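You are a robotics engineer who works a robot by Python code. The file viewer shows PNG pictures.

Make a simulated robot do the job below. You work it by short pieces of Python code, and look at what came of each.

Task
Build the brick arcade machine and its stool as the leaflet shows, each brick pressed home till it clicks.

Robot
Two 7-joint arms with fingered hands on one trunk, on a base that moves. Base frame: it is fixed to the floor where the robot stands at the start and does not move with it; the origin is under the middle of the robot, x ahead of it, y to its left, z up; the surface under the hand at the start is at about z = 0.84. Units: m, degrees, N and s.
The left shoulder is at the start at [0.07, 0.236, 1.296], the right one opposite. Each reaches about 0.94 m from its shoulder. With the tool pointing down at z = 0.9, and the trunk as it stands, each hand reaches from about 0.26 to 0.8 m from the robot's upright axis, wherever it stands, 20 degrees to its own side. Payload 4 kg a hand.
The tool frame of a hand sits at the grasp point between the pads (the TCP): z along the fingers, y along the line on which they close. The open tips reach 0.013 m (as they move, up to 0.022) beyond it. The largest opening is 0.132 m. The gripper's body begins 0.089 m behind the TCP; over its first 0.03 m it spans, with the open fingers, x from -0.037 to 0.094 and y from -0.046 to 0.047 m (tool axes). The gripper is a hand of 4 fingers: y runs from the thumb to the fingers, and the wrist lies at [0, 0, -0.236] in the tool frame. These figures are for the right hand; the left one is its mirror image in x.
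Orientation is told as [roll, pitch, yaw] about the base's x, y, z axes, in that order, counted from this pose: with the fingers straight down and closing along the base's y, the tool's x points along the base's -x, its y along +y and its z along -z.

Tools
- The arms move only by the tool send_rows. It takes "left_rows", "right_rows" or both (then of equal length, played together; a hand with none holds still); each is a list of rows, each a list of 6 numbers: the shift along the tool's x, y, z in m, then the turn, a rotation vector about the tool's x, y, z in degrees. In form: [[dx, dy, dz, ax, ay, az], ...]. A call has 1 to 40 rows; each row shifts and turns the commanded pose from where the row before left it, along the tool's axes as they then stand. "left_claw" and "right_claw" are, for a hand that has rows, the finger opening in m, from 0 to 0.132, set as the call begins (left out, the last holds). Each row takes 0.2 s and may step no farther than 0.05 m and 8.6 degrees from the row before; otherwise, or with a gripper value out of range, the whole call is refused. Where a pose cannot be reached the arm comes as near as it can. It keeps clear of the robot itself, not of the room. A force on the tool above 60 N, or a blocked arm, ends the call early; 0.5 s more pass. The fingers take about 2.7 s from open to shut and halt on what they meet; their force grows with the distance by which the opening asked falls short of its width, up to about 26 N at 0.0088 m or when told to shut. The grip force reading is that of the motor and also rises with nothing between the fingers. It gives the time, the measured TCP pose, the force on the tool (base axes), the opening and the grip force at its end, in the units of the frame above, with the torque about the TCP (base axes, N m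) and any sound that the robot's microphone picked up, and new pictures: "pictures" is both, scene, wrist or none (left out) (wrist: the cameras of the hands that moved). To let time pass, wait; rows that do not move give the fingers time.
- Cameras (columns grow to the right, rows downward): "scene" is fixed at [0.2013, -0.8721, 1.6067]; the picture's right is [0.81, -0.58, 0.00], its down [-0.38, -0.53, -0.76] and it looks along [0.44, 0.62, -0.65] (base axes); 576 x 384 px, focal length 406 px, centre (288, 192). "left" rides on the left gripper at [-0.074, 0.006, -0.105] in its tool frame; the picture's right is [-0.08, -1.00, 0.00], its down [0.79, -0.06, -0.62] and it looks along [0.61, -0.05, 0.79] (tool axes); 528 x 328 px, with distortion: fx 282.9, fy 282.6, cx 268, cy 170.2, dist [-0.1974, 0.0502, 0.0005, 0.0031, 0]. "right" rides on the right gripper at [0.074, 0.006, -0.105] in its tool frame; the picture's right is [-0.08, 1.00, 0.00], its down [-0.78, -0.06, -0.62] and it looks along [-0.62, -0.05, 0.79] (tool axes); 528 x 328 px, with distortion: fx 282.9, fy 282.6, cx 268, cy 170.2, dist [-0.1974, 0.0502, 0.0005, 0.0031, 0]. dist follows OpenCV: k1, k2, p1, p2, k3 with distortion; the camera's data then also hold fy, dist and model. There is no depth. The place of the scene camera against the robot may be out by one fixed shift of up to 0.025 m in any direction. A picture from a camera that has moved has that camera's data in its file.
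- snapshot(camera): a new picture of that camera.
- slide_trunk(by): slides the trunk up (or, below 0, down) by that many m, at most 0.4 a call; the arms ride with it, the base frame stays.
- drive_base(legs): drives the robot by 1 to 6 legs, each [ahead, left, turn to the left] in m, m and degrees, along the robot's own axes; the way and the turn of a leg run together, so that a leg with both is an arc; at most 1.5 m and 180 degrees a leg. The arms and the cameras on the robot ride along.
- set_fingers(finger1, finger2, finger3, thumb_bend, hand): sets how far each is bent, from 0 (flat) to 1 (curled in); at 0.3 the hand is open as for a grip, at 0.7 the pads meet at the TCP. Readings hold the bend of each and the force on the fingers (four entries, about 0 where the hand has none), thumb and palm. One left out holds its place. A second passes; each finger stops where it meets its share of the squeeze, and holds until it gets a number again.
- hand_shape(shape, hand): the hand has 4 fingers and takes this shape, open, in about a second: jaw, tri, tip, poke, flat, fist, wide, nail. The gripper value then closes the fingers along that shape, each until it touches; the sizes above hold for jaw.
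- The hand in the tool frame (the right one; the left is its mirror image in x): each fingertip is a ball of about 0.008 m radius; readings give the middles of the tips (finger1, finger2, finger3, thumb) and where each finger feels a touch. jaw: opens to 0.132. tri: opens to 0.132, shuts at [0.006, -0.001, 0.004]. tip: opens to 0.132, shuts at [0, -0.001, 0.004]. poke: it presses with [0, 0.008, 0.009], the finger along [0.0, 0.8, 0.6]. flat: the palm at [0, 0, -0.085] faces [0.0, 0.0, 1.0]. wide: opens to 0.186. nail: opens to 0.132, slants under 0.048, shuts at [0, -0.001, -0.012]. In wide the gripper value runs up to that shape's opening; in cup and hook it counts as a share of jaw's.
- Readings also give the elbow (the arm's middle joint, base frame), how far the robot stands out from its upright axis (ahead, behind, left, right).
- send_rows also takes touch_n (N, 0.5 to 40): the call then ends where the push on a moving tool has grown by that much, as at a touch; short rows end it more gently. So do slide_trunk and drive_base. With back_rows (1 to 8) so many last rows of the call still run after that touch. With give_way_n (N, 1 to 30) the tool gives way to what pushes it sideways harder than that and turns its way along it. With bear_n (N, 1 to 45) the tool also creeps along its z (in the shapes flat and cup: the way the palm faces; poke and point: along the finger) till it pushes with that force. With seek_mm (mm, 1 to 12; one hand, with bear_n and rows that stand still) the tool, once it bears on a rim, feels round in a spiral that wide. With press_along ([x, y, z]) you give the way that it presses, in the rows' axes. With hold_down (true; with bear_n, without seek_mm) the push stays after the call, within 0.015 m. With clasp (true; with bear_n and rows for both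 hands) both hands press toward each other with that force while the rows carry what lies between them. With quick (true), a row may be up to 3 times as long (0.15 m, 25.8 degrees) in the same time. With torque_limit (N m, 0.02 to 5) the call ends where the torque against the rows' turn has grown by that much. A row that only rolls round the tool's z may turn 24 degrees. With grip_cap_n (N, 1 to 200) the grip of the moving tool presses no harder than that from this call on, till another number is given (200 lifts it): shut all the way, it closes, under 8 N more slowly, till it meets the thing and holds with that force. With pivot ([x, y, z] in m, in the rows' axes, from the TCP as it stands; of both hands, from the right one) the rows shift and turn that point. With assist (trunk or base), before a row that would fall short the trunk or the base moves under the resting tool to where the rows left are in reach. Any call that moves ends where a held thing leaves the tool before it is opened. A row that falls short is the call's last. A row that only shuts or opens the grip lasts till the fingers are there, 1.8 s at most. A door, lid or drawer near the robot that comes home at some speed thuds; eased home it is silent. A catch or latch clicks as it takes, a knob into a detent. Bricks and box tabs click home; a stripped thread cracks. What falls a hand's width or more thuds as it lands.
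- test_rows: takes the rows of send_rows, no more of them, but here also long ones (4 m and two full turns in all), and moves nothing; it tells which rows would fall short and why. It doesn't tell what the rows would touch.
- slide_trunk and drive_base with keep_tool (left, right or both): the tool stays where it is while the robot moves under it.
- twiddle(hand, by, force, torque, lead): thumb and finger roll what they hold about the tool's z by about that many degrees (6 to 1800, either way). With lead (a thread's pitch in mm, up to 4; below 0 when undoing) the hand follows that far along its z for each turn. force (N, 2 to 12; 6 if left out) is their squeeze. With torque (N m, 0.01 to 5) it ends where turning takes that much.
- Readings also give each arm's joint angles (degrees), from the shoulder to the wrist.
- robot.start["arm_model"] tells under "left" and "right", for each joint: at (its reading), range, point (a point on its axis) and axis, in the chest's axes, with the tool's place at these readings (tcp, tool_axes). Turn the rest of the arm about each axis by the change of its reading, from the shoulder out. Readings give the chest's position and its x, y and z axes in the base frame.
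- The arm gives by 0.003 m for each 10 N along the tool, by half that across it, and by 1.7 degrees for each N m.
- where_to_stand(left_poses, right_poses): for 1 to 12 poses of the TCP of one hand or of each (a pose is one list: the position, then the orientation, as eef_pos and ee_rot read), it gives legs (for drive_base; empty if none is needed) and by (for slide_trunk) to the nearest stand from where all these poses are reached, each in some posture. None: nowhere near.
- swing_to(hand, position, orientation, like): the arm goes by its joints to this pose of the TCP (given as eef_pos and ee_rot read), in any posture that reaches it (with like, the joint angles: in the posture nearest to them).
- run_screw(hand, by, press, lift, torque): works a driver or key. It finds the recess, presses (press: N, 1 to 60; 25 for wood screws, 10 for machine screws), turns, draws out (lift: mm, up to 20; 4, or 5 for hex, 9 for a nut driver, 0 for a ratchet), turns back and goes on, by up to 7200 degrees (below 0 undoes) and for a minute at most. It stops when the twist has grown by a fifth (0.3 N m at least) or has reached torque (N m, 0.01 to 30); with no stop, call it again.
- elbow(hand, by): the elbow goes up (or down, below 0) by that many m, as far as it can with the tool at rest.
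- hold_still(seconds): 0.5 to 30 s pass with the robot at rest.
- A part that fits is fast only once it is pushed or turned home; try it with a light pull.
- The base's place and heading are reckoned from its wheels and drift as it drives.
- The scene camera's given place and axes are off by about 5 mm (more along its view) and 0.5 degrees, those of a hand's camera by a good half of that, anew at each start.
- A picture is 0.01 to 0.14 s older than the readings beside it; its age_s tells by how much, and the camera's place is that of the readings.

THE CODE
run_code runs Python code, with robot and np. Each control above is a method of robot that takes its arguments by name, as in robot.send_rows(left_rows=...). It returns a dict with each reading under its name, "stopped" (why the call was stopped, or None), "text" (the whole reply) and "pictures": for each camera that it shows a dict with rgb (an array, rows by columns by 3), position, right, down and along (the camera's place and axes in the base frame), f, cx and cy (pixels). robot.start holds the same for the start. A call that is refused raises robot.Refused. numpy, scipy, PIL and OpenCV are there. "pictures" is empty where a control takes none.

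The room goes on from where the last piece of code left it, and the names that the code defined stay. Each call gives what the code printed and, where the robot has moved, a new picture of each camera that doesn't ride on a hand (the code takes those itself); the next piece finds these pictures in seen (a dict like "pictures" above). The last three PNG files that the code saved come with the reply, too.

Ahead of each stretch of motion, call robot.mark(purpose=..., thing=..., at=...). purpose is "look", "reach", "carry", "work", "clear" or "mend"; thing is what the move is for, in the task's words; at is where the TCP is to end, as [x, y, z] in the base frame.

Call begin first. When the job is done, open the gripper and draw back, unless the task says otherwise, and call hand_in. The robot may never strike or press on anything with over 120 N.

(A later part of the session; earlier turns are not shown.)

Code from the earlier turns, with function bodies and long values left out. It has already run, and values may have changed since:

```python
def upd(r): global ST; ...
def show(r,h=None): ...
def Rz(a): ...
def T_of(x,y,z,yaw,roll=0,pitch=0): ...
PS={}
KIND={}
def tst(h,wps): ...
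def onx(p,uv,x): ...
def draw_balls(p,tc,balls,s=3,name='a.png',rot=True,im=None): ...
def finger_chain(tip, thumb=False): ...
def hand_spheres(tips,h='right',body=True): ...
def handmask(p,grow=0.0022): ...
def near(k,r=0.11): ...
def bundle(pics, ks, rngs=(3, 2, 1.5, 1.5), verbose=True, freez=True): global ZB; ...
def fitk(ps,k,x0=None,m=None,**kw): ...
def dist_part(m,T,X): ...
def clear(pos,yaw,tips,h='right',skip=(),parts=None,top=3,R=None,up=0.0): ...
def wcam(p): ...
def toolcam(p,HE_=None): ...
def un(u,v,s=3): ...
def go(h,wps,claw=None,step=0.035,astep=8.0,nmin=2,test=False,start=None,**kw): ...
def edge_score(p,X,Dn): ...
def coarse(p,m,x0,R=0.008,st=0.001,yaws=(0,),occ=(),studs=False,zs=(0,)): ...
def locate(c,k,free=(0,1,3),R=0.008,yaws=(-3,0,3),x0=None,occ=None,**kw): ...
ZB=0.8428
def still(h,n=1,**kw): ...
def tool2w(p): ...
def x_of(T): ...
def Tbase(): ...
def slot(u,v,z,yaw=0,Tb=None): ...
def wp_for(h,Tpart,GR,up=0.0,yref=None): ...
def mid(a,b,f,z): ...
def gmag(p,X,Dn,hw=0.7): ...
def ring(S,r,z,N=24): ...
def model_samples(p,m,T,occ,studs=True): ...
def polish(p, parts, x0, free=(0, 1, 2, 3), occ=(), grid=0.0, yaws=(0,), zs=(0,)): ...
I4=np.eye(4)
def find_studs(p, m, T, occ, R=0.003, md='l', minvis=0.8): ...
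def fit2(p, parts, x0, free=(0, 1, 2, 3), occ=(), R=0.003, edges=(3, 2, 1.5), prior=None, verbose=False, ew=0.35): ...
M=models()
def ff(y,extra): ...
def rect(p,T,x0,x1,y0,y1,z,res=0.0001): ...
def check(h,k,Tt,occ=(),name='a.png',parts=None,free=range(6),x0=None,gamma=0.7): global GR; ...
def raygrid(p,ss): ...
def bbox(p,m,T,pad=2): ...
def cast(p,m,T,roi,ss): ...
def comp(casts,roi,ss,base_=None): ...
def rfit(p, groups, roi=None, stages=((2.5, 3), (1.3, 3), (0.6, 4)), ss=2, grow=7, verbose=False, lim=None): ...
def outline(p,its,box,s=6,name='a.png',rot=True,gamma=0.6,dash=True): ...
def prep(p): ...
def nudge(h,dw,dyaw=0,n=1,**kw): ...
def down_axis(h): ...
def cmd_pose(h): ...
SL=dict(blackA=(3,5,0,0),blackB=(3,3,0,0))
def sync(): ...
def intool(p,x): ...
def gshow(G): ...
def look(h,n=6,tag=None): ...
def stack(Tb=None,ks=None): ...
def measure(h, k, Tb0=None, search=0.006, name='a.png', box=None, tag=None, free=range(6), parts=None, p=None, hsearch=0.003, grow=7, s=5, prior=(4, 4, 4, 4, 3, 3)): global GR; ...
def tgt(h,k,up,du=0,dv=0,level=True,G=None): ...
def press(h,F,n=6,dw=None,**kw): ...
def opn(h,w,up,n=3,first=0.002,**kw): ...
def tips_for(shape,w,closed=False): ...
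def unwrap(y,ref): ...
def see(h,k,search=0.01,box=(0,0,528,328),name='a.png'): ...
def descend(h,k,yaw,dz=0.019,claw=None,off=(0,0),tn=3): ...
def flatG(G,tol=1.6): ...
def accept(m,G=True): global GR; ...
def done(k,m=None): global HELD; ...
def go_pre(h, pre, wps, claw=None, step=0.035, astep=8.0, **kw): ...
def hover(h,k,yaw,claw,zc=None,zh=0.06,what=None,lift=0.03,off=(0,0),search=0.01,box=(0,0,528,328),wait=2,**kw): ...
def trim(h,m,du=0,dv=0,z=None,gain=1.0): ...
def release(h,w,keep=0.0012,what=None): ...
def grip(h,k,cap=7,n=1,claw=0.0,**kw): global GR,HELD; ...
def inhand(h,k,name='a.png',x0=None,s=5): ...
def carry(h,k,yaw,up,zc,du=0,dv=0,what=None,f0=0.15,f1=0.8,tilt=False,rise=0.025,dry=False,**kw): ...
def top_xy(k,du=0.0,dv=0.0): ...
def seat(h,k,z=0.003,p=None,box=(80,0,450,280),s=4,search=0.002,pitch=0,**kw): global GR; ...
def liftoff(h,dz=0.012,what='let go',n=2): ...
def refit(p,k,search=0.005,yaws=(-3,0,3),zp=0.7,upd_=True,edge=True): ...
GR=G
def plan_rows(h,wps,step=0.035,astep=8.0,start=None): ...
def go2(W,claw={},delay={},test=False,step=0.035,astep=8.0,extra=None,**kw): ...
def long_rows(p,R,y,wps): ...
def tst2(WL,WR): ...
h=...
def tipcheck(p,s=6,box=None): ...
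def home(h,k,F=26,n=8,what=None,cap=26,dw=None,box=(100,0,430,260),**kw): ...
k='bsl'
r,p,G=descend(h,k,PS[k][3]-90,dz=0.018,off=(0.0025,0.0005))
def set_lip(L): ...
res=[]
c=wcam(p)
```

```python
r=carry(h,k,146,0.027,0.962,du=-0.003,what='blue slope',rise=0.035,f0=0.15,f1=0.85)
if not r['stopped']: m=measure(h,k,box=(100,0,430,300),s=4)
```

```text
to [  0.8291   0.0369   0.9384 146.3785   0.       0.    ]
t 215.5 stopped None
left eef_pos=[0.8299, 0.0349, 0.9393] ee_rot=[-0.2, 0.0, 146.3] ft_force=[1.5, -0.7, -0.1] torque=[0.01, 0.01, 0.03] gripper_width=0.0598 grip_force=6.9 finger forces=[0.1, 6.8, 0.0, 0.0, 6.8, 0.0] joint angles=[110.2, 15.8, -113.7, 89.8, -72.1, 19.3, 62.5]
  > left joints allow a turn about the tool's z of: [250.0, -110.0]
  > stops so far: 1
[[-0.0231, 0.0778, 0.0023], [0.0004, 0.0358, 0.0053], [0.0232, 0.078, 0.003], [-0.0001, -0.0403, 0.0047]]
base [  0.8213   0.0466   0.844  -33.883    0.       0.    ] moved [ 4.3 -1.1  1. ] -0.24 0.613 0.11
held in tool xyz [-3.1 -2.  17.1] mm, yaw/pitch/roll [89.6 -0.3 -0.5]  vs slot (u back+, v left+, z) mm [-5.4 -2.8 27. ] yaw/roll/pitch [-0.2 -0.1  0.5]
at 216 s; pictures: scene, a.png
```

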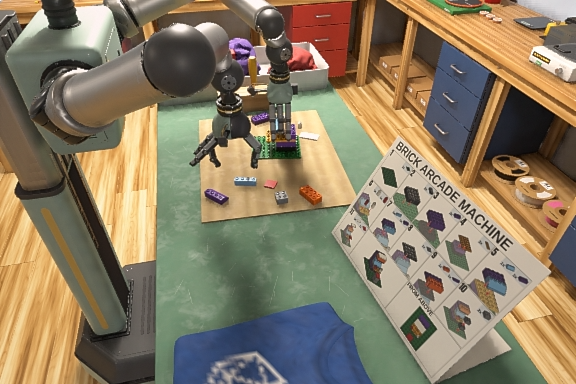

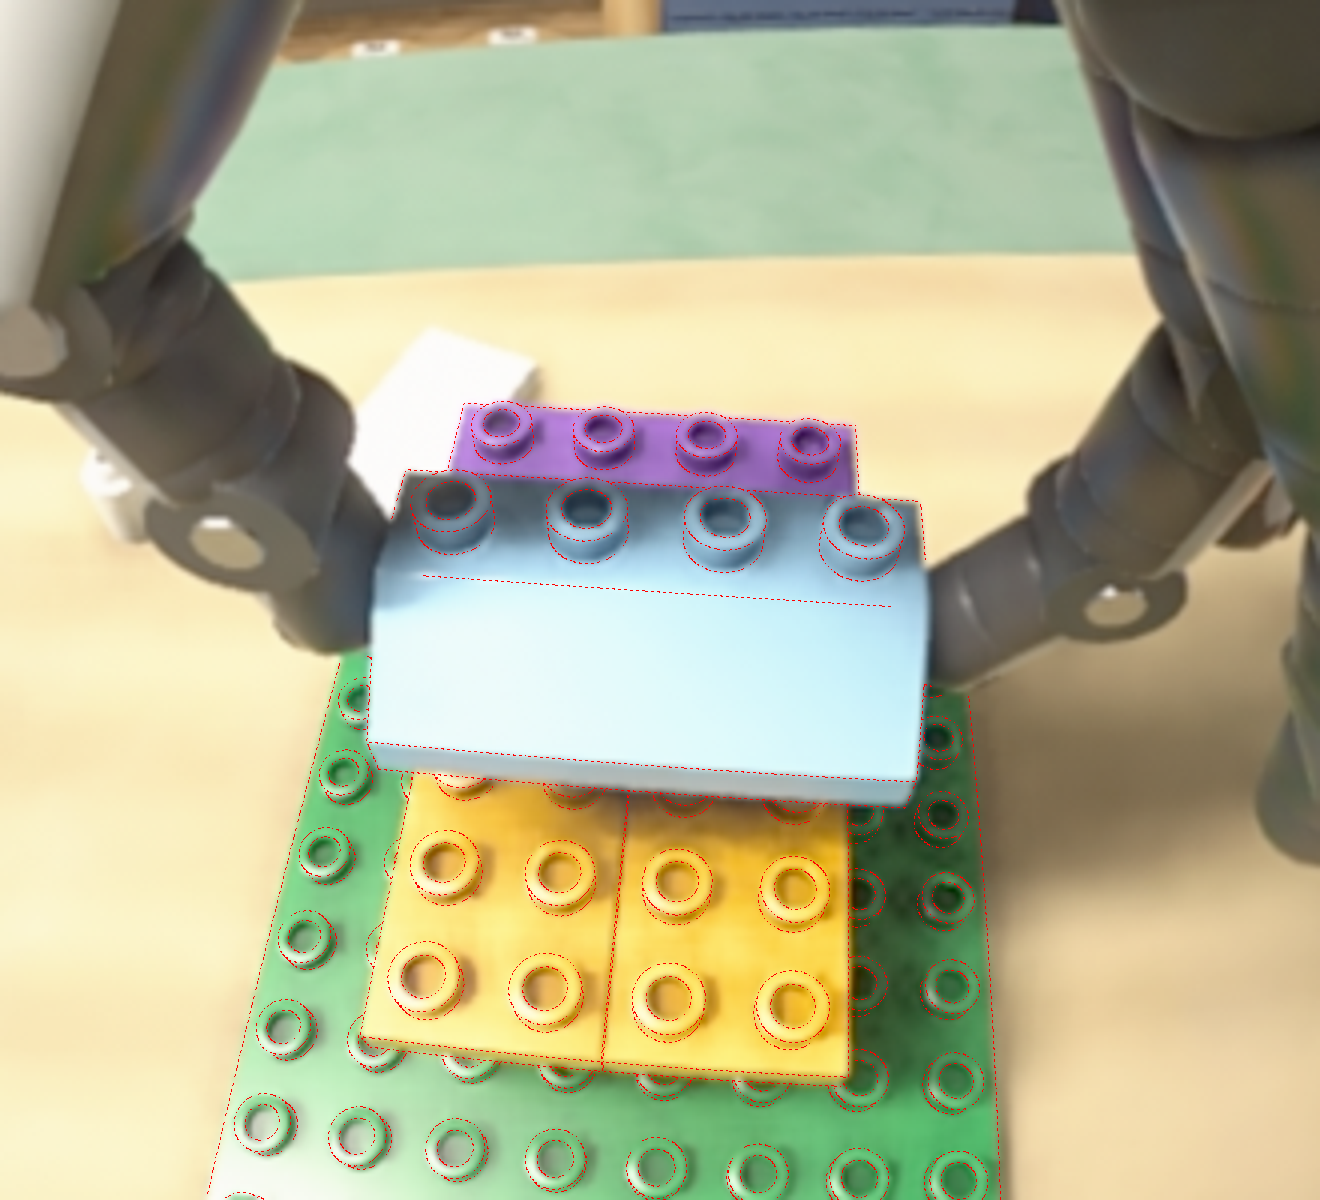

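```python
def trim(h,m,du=0,dv=0,z=None,gain=1.0,n=1,**kw):
    d=m['d']; Rb=Rz(m['xb'][3]); dw=Rb@np.array([du-d[0],dv-d[1],0 if z is None else z-d[2]])*gain; dy=0 if M[KIND[k]]['rnd'] else -d[3]
    off=m['xk'][:3]-m['p']['tcp']; dw=dw+off-Rz(dy)@off
    r=nudge(h,dw,dy,n=n,**kw); show(r,h); return r
accept(m); r=trim(h,m,du=-0.0009,z=0.0065,n=2)
m=measure(h,k,search=0.002,hsearch=0,box=(100,0,430,280),s=4)
```

```text
t 216.3 stopped None
left eef_pos=[0.8367, 0.037, 0.918] ee_rot=[-0.1, 0.1, 146.6] ft_force=[0.0, 0.1, 0.2] torque=[0.04, 0.0, -0.02] gripper_width=0.0598 grip_force=6.7 finger forces=[0.1, 6.8, 0.0, 0.0, 6.9, 0.0] joint angles=[108.1, 15.7, -114.7, 88.7, -70.7, 17.4, 62.3]
  > left joints allow a turn about the tool's z of: [250.0, -110.0]
  > stops so far: 1
base [  0.8221   0.0478   0.8433 -34.0746   0.       0.    ] moved [ 0.8  1.2 -0.7] -0.19 0.588 0.21
held in tool xyz [-3.7 -1.8 16.6] mm, yaw/pitch/roll [88.9 -1.3 -1.4]  vs slot (u back+, v left+, z) mm [-1.6  1.   6.8] yaw/roll/pitch [-0.5 -1.2  1.3]
at 216 s; pictures: scene, a.png
```

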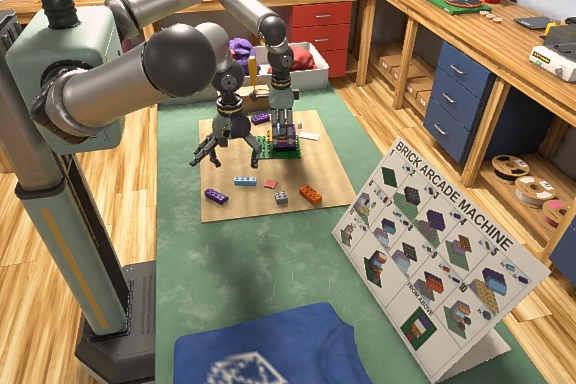

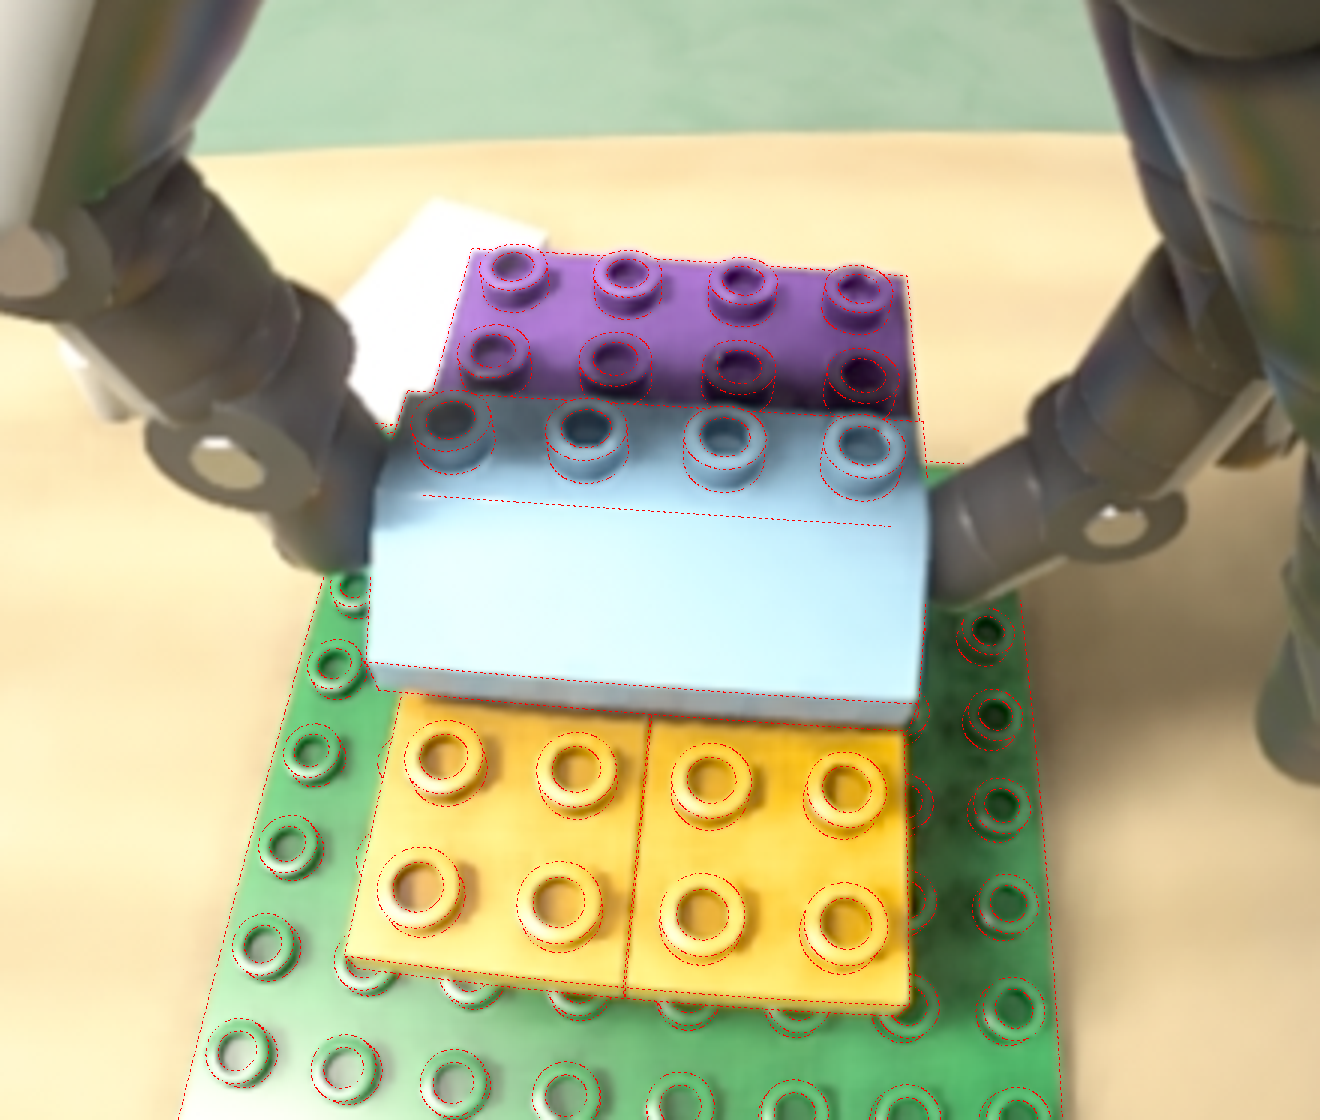

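```python
def reG(m,G,kk=None):
    kk=kk or k; xk=x_of(tool2w(m['p'])@G); d=x_of(np.linalg.inv(slot(*SL[kk][:3],0,Tb=T_of(*m['xb'])))@T_of(*xk)@T_of(0,0,0,-SL[kk][3])); d[3]=(d[3]+45)%90-45
    print('with',gshow(G),'->',np.round(d[:3]*1000,1),np.round(d[3:],1)); m2=dict(m); m2.update(xk=xk,G=G,d=d); return m2
print(gshow(GR)); m2=reG(m,GR)
m3=measure(h,k,p=m['p'],search=0,hsearch=0,free=(0,1,2,3),box=(100,0,430,280),s=4)
```

```text
in tool xyz [-3.1 -2.  17.1] mm, yaw/pitch/roll [89.6  0.   0. ]
with in tool xyz [-3.1 -2.  17.1] mm, yaw/pitch/roll [89.6  0.   0. ] -> [-1.   1.3  6.4] [ 0.3  0.1 -0.1]
base [  0.8221   0.0478   0.8433 -34.0782   0.       0.    ] moved [ 0.8  1.2 -0.7] -0.2 0.588 0.01
held in tool xyz [-3.2 -2.1 16.7] mm, yaw/pitch/roll [89.9  0.  -0. ]  vs slot (u back+, v left+, z) mm [-1.1  1.3  6.8] yaw/roll/pitch [ 0.6  0.1 -0.1]
at 216 s; pictures: a.png
```

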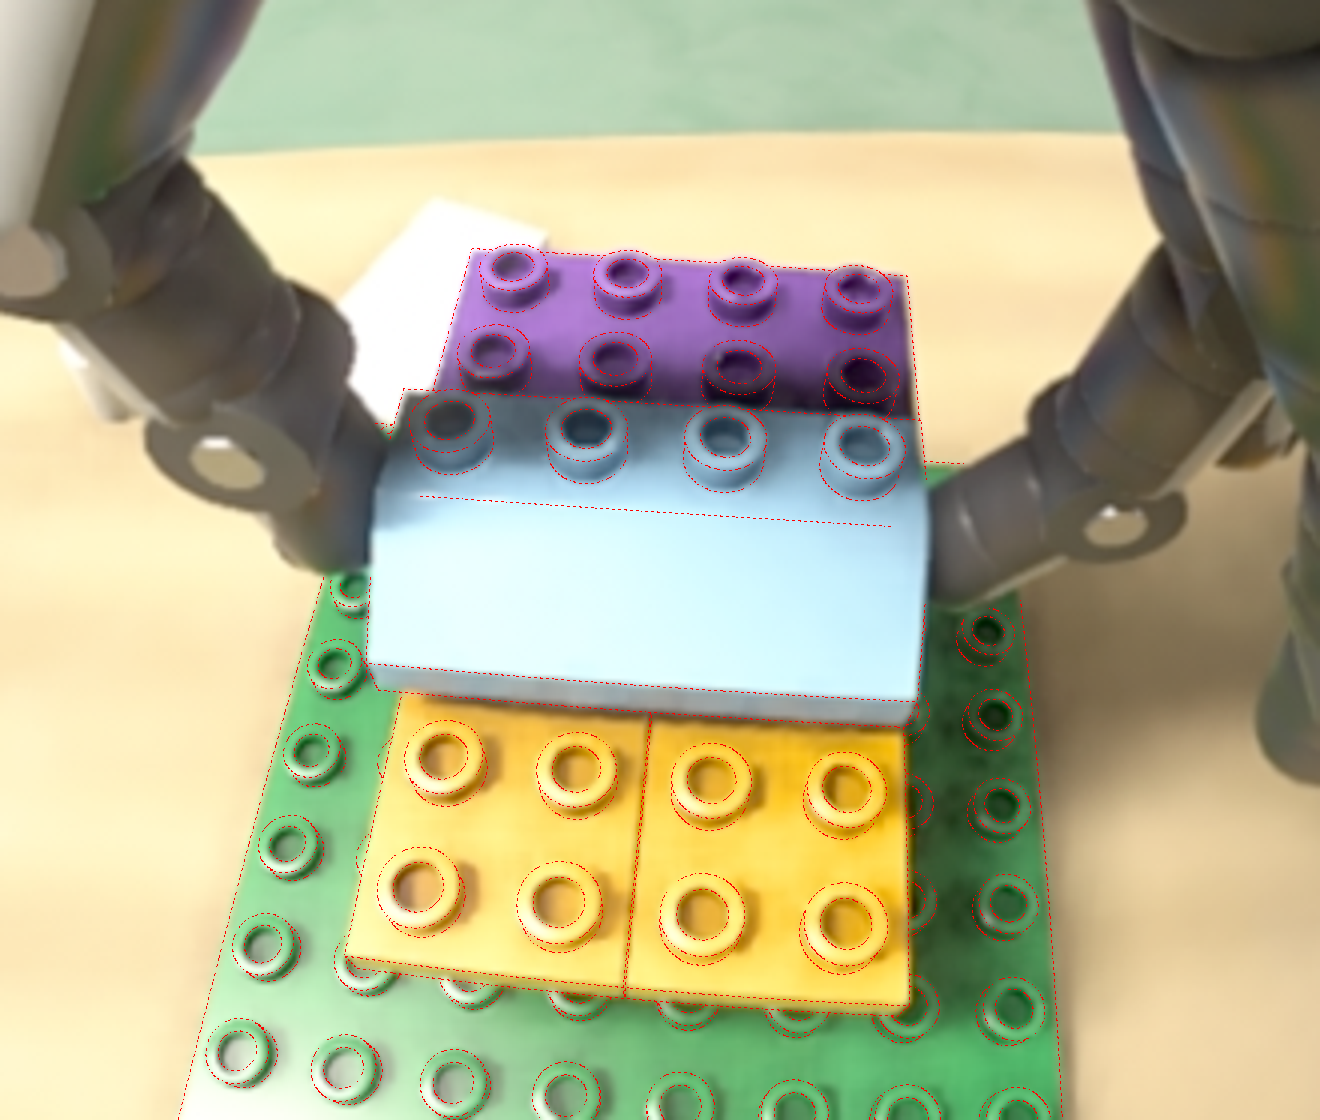

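```python
m2['d'][3]=0.35; m2['d'][0]=-0.0011
accept(m2,G=False); G0=GR.copy(); r=trim(h,m2,du=-0.0001,z=0.0055)
m=measure(h,k,search=0,hsearch=0,free=(0,1,2,3),box=(100,0,430,280),s=4); m2=reG(m,G0)
```

```text
t 216.7 stopped None
left eef_pos=[0.8343, 0.0346, 0.9166] ee_rot=[-0.1, 0.1, 146.6] ft_force=[-0.3, -0.3, -0.9] torque=[0.0, -0.02, 0.03] gripper_width=0.0598 grip_force=7.5 finger forces=[0.0, 6.9, 0.0, 0.0, 6.9, 0.1] joint angles=[108.0, 15.3, -114.6, 88.3, -70.7, 17.4, 62.3]
  > left joints allow a turn about the tool's z of: [250.0, -110.0]
  > stops so far: 1
base [  0.8203   0.0479   0.8428 -34.0737   0.       0.    ] moved [-1.8  0.1 -0.5] 0.0 0.58 0.07
held in tool xyz [-3.2 -2.1 16.7] mm, yaw/pitch/roll [89.9  0.  -0. ]  vs slot (u back+, v left+, z) mm [-0.2 -1.1  5.9] yaw/roll/pitch [ 0.6  0.1 -0.1]
with in tool xyz [-3.1 -2.  17.1] mm, yaw/pitch/roll [89.6  0.   0. ] -> [-0.1 -1.2  5.5] [ 0.3  0.1 -0.1]
at 217 s; pictures: scene, a.png
```

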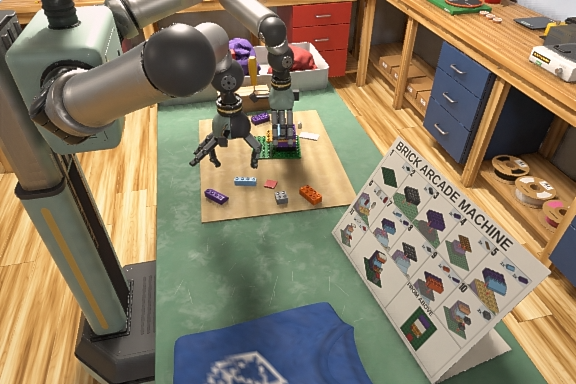

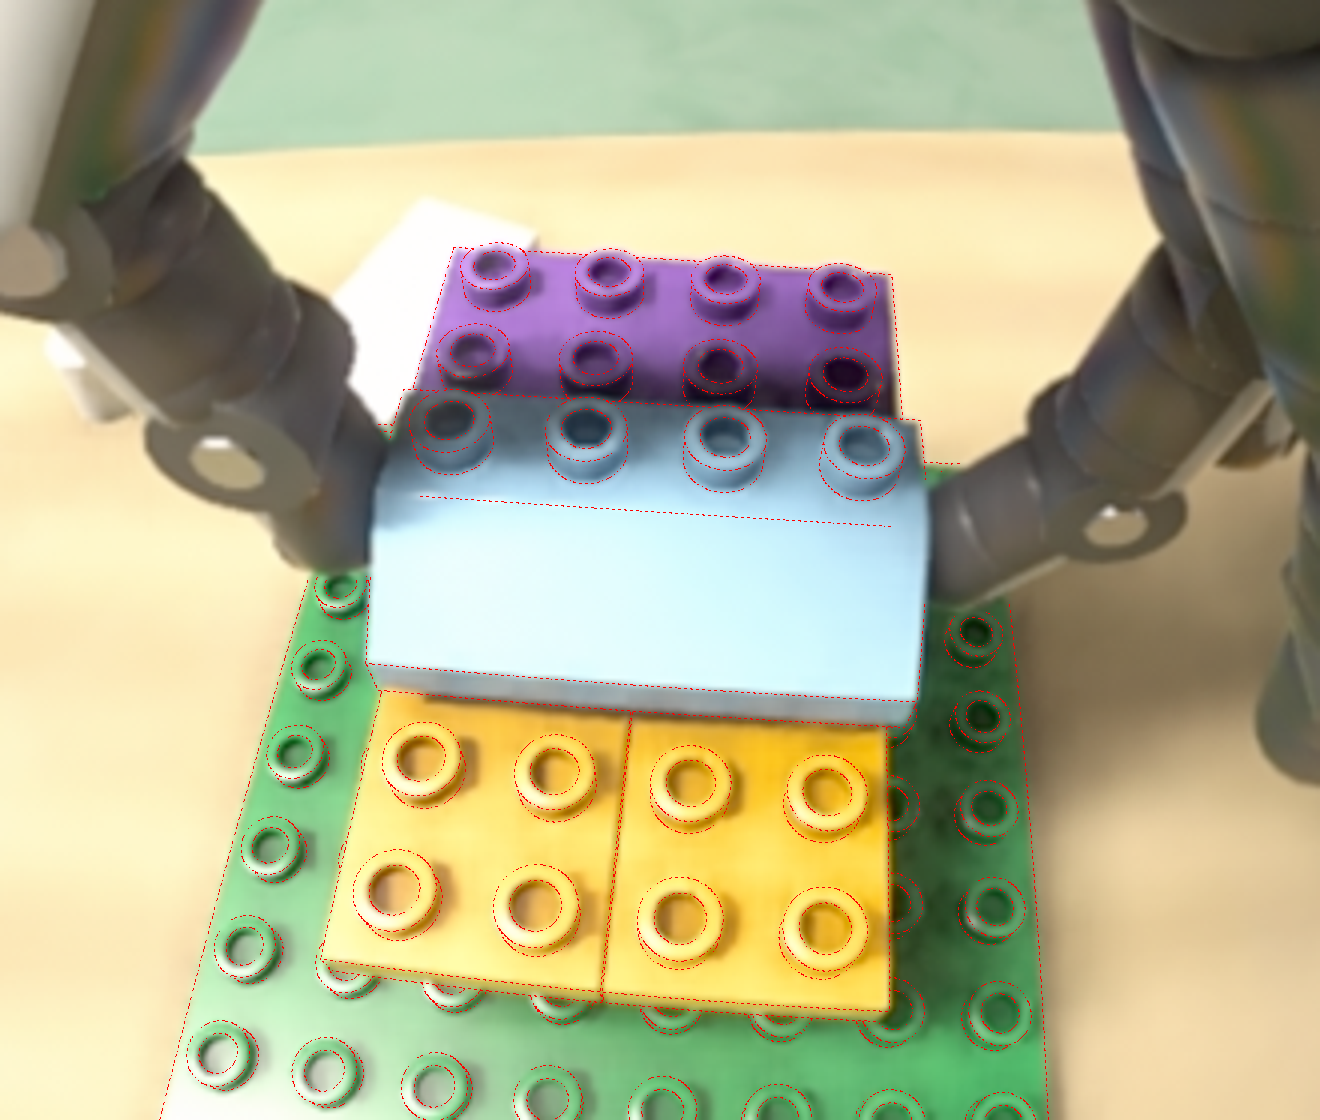

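```python
accept(m2,G=False); GR=G0.copy(); m2['d'][1]=-0.0011; r=trim(h,m2,du=-0.0001,z=0.0055)
m=measure(h,k,search=0,hsearch=0,free=(0,1,2,3),box=(100,0,430,280),s=4); m2=reG(m,G0)
```

```text
t 217.2 stopped None
left eef_pos=[0.835, 0.0354, 0.919] ee_rot=[-0.2, 0.1, 146.3] ft_force=[-0.3, 0.1, -0.2] torque=[-0.01, 0.01, 0.0] gripper_width=0.0598 grip_force=7.3 finger forces=[0.1, 6.7, 0.1, 0.0, 6.8, 0.0] joint angles=[108.0, 15.4, -114.7, 88.2, -70.7, 17.6, 61.6]
  > left joints allow a turn about the tool's z of: [250.0, -110.0]
  > stops so far: 1
base [  0.82     0.0476   0.845  -33.8867   0.       0.    ] moved [-0.4 -0.3  2.2] 0.19 0.569 0.04
held in tool xyz [-3.2 -2.1 16.7] mm, yaw/pitch/roll [89.9  0.  -0. ]  vs slot (u back+, v left+, z) mm [0.  0.4 6.1] yaw/roll/pitch [ 0.1  0.2 -0.1]
with in tool xyz [-3.1 -2.  17.1] mm, yaw/pitch/roll [89.6  0.   0. ] -> [0.2 0.4 5.7] [-0.2  0.2 -0.1]
at 217 s; pictures: scene, a.png
```

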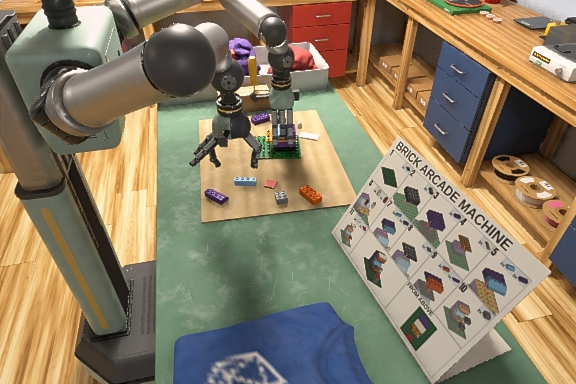

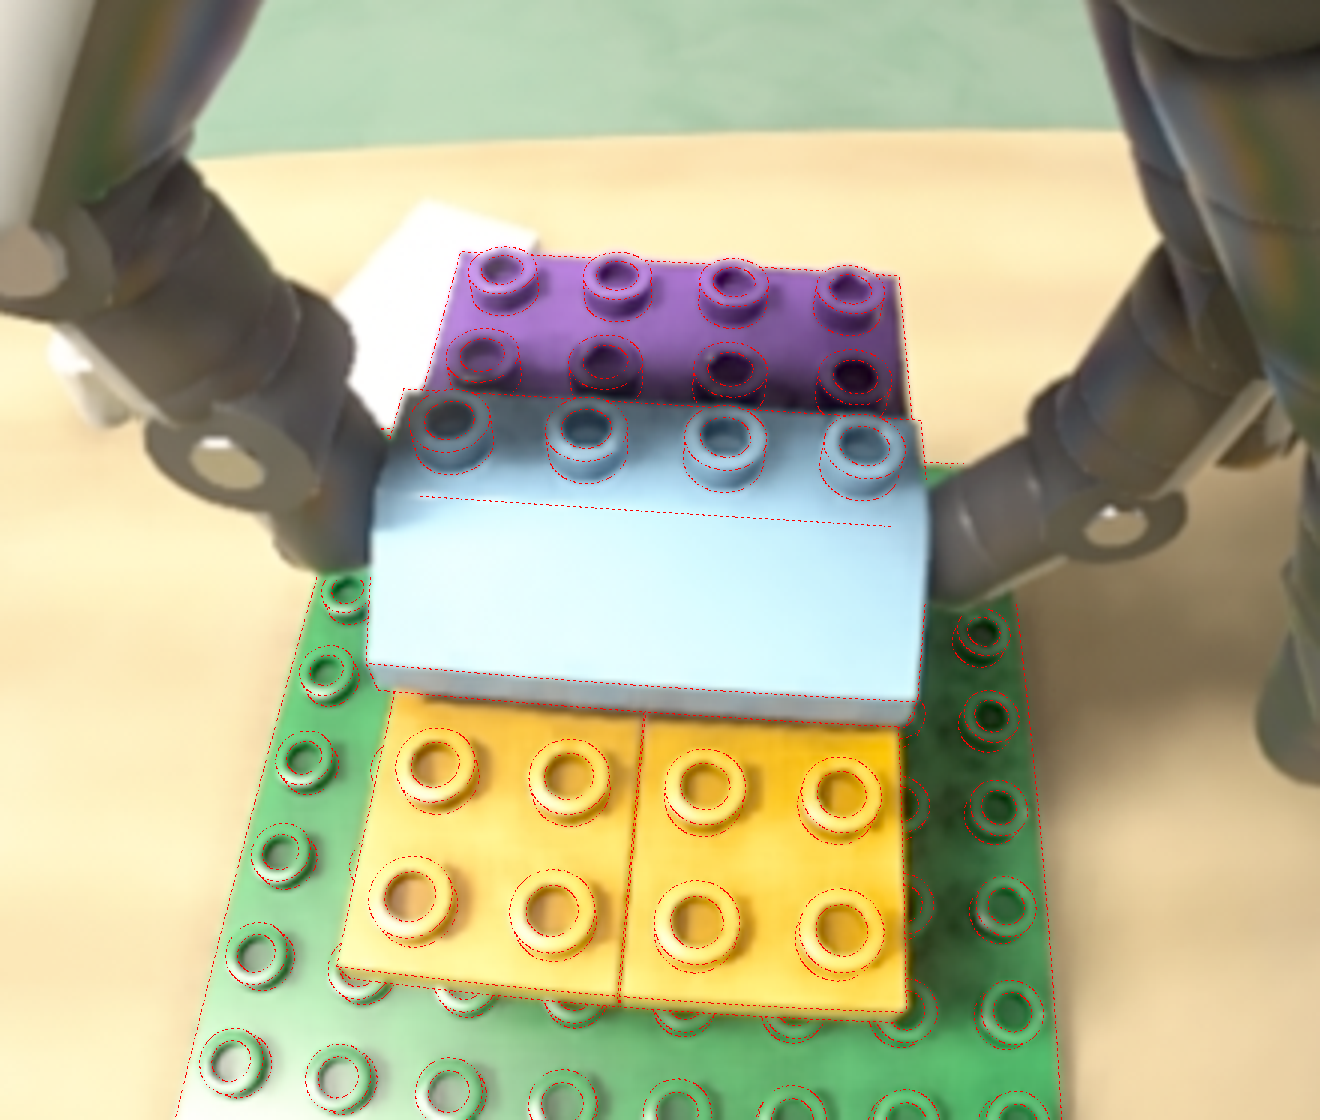

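```python
accept(m2,G=False); r,m=home(h,k,27,8,'blue slope',box=(100,0,430,280))
```

```text
t 219.0 stopped None
left eef_pos=[0.8356, 0.0346, 0.9077] ee_rot=[-0.3, 0.6, 146.2] ft_force=[-0.8, 1.9, 27.8] torque=[0.08, -0.06, -0.01] gripper_width=0.0575 grip_force=25.8 finger forces=[0.0, 28.1, 0.0, 0.0, 29.3, 0.0] joint angles=[106.8, 15.2, -115.0, 87.6, -70.2, 16.4, 61.3]
  > left joints allow a turn about the tool's z of: [250.0, -110.0]
  > stops so far: 1
mean [-0.28, 1.06, 17.88] [[-0.0228, 0.0781, 0.0037], [0.0, 0.0352, 0.0039], [0.0223, 0.0775, 0.0044], [-0.0003, -0.0391, 0.0027]]
[None, [-0.0002, 0.0316, 0.0041], None, [-0.0002, -0.0339, 0.0037]]
base [  0.8206   0.047    0.842  -33.9664   0.       0.    ] moved [ 0.6 -0.6 -3. ] -0.08 0.54 0.05
held in tool xyz [-3.2 -1.9 14. ] mm, yaw/pitch/roll [90.2  0.1 -0.7]  vs slot (u back+, v left+, z) mm [0.4 0.1 0.5] yaw/roll/pitch [0.3 0.4 0.1]
at 219 s; pictures: scene, a.png
```

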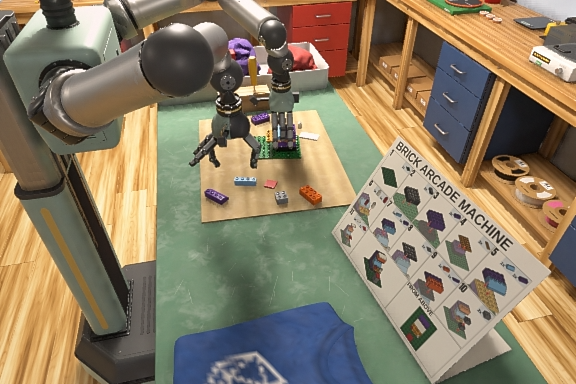

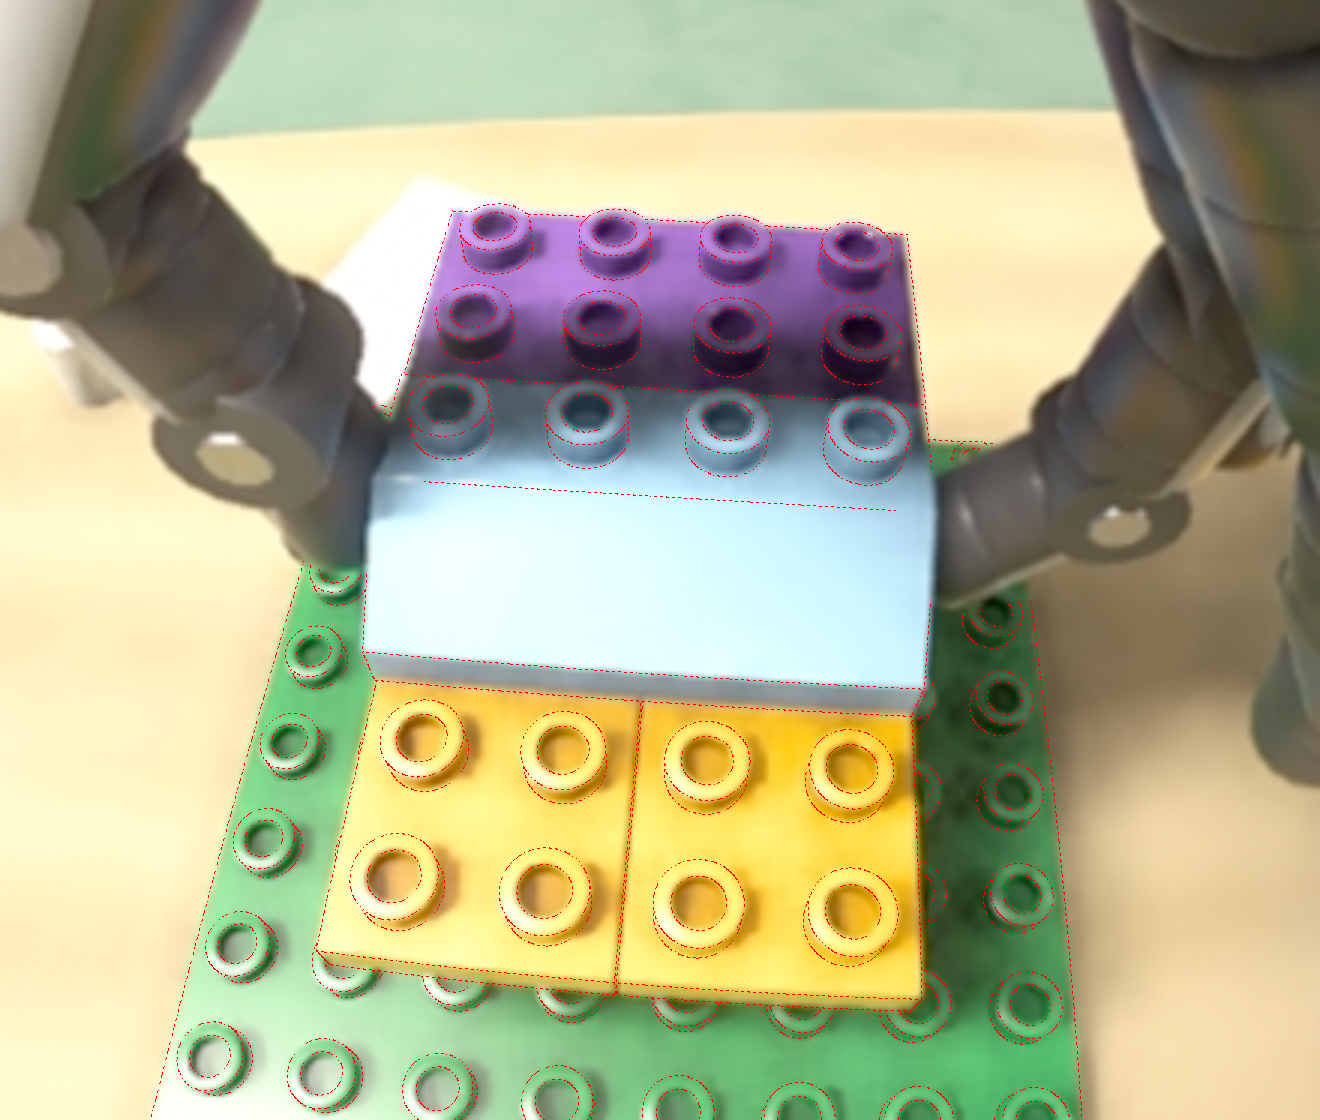

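```python
r=press(h,34,5); print(r.get(h+'_touch'))
m=seat(h,k,0.0003,box=(100,0,430,280),free=(0,1,2,3))
```

```text
t 220.4 stopped None
left eef_pos=[0.8351, 0.0349, 0.9081] ee_rot=[-0.3, 0.7, 146.2] ft_force=[-3.1, 3.3, 32.1] torque=[0.09, -0.08, 0.0] gripper_width=0.0577 grip_force=26.0 finger forces=[0.1, 28.7, 0.0, 0.1, 30.1, 0.1] joint angles=[106.6, 15.1, -115.0, 87.4, -70.1, 16.2, 61.3]
  > left joints allow a turn about the tool's z of: [250.0, -110.0]
  > heard: click
  > stops so far: 1
mean [-1.97, 2.7, 31.31] [[-0.0228, 0.0781, 0.0037], [0.0004, 0.0354, 0.0034], [0.0223, 0.0775, 0.0044], [-0.0003, -0.0391, 0.0027]]
[None, [-0.0005, 0.0297, 0.0035], None, [-0.0006, -0.0332, 0.0028]]
base [  0.8203   0.0477   0.844  -33.9367   0.       0.    ] moved [ 0.4  0.1 -0.9] -0.05 0.54 0.03
held in tool xyz [-3.1 -2.3 13.3] mm, yaw/pitch/roll [90.  -0.3 -0.7]  vs slot (u back+, v left+, z) mm [ 0.4  0.  -0.5] yaw/roll/pitch [0.1 0.  0. ]
at 220 s; pictures: scene, a.png
```

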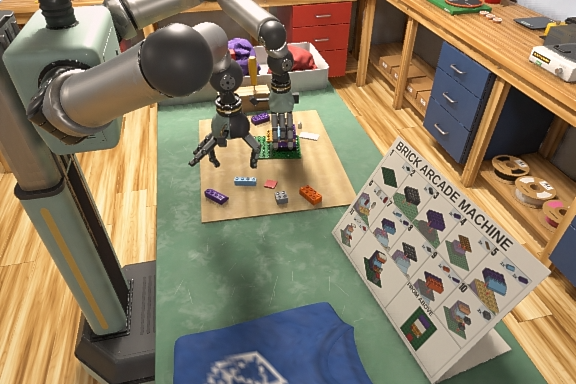

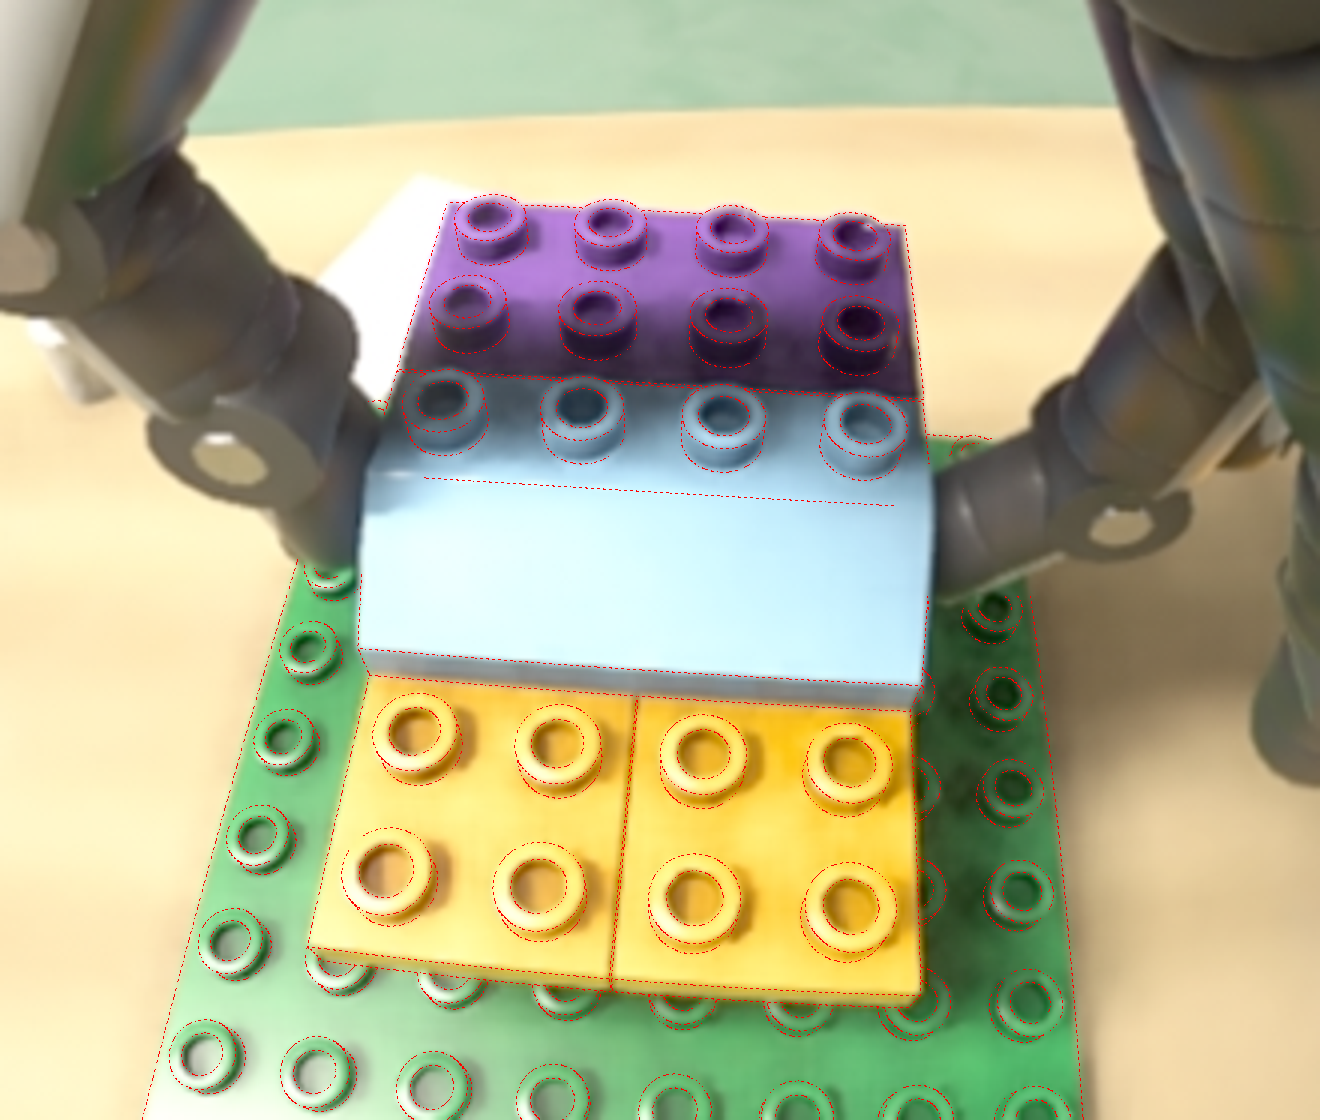

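```python
done(k,m); print(M['r11']['V'][:3],M['r11']['h'])
for kk in ('wr','rr'):
    P=PS[kk]
    for y in range(100,240,20): print(kk,y,clear(np.r_[P[:2],ZB+0.019],y,tips_for('tip',0.032),h='left',skip=(kk,),top=2,up=0.03),clear(np.r_[P[:2],ZB+0.019],y,tips_for('tip',0.012,True),h='left',skip=(kk,),top=2))
for kk,ys in (('wr',(146,170,191,11)),('rr',(101,120,146))):
    q=top_xy(kk)
    for y in ys: print('place',kk,y,clear(q+[0,0,0.017],y,tips_for('tip',0.012,True),h='left',skip=(kk,),top=2),clear(q+[0,0,0.017],y,tips_for('tip',0.032),h='left',skip=(kk,),top=2))
tst('left',[[*PS['wr'][:2],0.95,191],[*PS['wr'][:2],0.86,191],[*top_xy('wr')[:2],0.96,191],[*top_xy('wr')[:2],0.905,191],[*PS['rr'][:2],0.95,120],[*PS['rr'][:2],0.86,120],[*top_xy('rr')[:2],0.905,101]])
```

```text
[[0.0079 0.     0.    ]
 [0.0073 0.003  0.    ]
 [0.0056 0.0056 0.    ]] 0.0192
wr 100 [(np.float64(-2.2), 'bsl', 0, 2), (np.float64(-2.2), 'pur1', 0, 2)] [(np.float64(-4.7), 'base', 0, 2), (np.float64(14.4), 'blackB', 0, 2)]
wr 120 [(np.float64(-9.0), 'pur2', 0, 2), (np.float64(-9.0), 'pur3', 0, 2)] [(np.float64(-5.4), 'base', 0, 2), (np.float64(6.3), 'whitet', 0, 2)]
wr 140 [(np.float64(-14.2), 'pur2', 2, 2), (np.float64(-14.2), 'pur3', 2, 2)] [(np.float64(-4.9), 'base', 2, 2), (np.float64(-0.6), 'whitet', 0, 2)]
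wr 160 [(np.float64(6.8), 'whitet', 1, 2), (np.float64(12.4), 'pur3', 2, 1)] [(np.float64(-1.0), 'whitet', 0, 2), (np.float64(0.1), 'base', 2, 2)]
wr 180 [(np.float64(12.1), 'whitet', 1, 2), (np.float64(22.2), 'grey2', 3, 1)] [(np.float64(-1.0), 'whitet', 2, 2), (np.float64(25.3), 'base', 2, 2)]
wr 200 [(np.float64(16.5), 'grey2', 3, 1), (np.float64(19.1), 'whitet', 2, 2)] [(np.float64(-1.0), 'whitet', 2, 2), (np.float64(21.3), 'grey2', 3, 1)]
wr 220 [(np.float64(21.0), 'grey2', 3, 1), (np.float64(31.0), 'whitet', 1, 2)] [(np.float64(12.6), 'whitet', 2, 2), (np.float64(24.9), 'grey2', 3, 1)]
rr 100 [(np.float64(16.6), 'blk44', 3, 1), (np.float64(86.8), 'base', 3, 1)] [(np.float64(22.0), 'blk44', 3, 1), (np.float64(88.8), 'base', 3, 1)]
rr 120 [(np.float64(17.1), 'blk44', 3, 2), (np.float64(100.2), 'base', 3, 1)] [(np.float64(22.5), 'blk44', 3, 1), (np.float64(101.8), 'base', 3, 1)]
rr 140 [(np.float64(20.2), 'blk44', 3, 2), (np.float64(105.1), 'base', 0, 2)] [(np.float64(25.1), 'blk44', 3, 1), (np.float64(100.1), 'base', 0, 2)]
rr 160 [(np.float64(26.3), 'blk44', 3, 2), (np.float64(71.1), 'base', 0, 2)] [(np.float64(30.3), 'blk44', 3, 1), (np.float64(73.4), 'base', 0, 2)]
rr 180 [(np.float64(34.9), 'blk44', 3, 2), (np.float64(43.7), 'base', 0, 2)] [(np.float64(37.5), 'blk44', 3, 2), (np.float64(51.7), 'base', 0, 2)]
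rr 200 [(np.float64(26.9), 'base', 0, 2), (np.float64(43.8), 'blk44', 3, 2)] [(np.float64(37.6), 'base', 0, 2), (np.float64(43.6), 'blk44', 3, 2)]
rr 220 [(np.float64(20.4), 'base', 0, 2), (np.float64(37.1), 'blk44', 1, 2)] [(np.float64(32.8), 'base', 0, 2), (np.float64(37.5), 'blk44', 1, 2)]
place wr 146 [(np.float64(0.4), 'yel2', 3, 2), (np.float64(6.2), 'yel1', 3, 2)] [(np.float64(0.7), 'yel1', 3, 2), (np.float64(1.4), 'yel2', 3, 2)]
place wr 170 [(np.float64(0.6), 'yel2', 3, 2), (np.float64(8.2), 'yel1', 3, 2)] [(np.float64(3.1), 'yel2', 3, 2), (np.float64(4.0), 'yel1', 3, 2)]
place wr 191 [(np.float64(2.3), 'yel2', 1, 2), (np.float64(3.6), 'bsl', 1, 2)] [(np.float64(3.5), 'bsl', 1, 2), (np.float64(6.2), 'yel2', 1, 2)]
place wr 11 [(np.float64(2.3), 'yel2', 1, 2), (np.float64(5.0), 'bsl', 3, 2)] [(np.float64(2.9), 'bsl', 3, 2), (np.float64(6.2), 'yel2', 1, 2)]
place rr 101 [(np.float64(2.3), 'yel1', 1, 2), (np.float64(4.9), 'bsl', 3, 2)] [(np.float64(2.9), 'bsl', 3, 2), (np.float64(6.2), 'yel1', 1, 2)]
place rr 120 [(np.float64(0.1), 'yel1', 1, 2), (np.float64(7.7), 'yel2', 1, 2)] [(np.float64(2.3), 'yel1', 1, 2), (np.float64(4.6), 'yel2', 1, 2)]
place rr 146 [(np.float64(-0.3), 'yel1', 1, 2), (np.float64(4.6), 'yel2', 1, 2)] [(np.float64(0.2), 'yel1', 1, 2), (np.float64(0.6), 'yel2', 1, 2)]
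['every row is in reach']
at 220 s; pictures: scene
```

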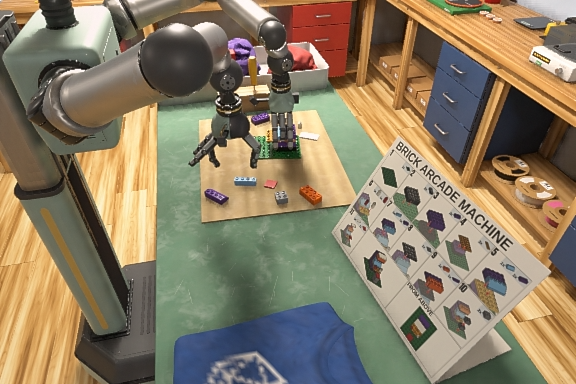

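```python
release(h,0.08,what='blue slope')
k='wr'; p=hover(h,k,215,None,zh=0.055,what='white round brick',lift=0.032,zc=0.955,wait=0)
```

```text
t 223.0 stopped None
left eef_pos=[0.8364, 0.0345, 0.9099] ee_rot=[-0.3, 0.0, 146.2] ft_force=[-0.1, -0.2, 0.4] torque=[0.01, -0.01, -0.01] gripper_width=0.0794 grip_force=0.2 finger forces=[0.0, 0.1, 0.0, 0.0, 0.0, 0.1] joint angles=[106.9, 15.3, -114.6, 87.7, -70.7, 16.7, 61.4]
  > left joints allow a turn about the tool's z of: [250.0, -110.0]
  > stops so far: 1
[[-0.0232, 0.0994, -0.01], [0.0001, 0.047, 0.0046], [0.023, 0.0995, -0.0102], [0.0009, -0.0494, 0.0032]]
t 225.8 stopped None
left eef_pos=[0.9636, 0.1008, 0.8997] ee_rot=[0.0, 0.2, -144.8] ft_force=[-0.8, 0.1, -0.4] torque=[0.01, -0.01, 0.0] gripper_width=0.0793 grip_force=0.1 finger forces=[0.0, 0.0, 0.0, 0.0, 0.0, 0.1] joint angles=[103.0, 18.5, -118.9, 65.0, -72.3, 21.1, 105.3]
  > left joints allow a turn about the tool's z of: [290.0, -70.0]
  > stops so far: 1
wr edge [0.9618 0.1015 0.8428 5.9916] render [0.9615 0.1012 0.8434 5.9916] moved [-1.6 -1.9  0.6] 0.497 0.0
    in tool xyz [-1.7 -1.5 56.3] mm, yaw/pitch/roll [150.8   0.2  -0.1]
at 226 s; pictures: scene, a.png
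```

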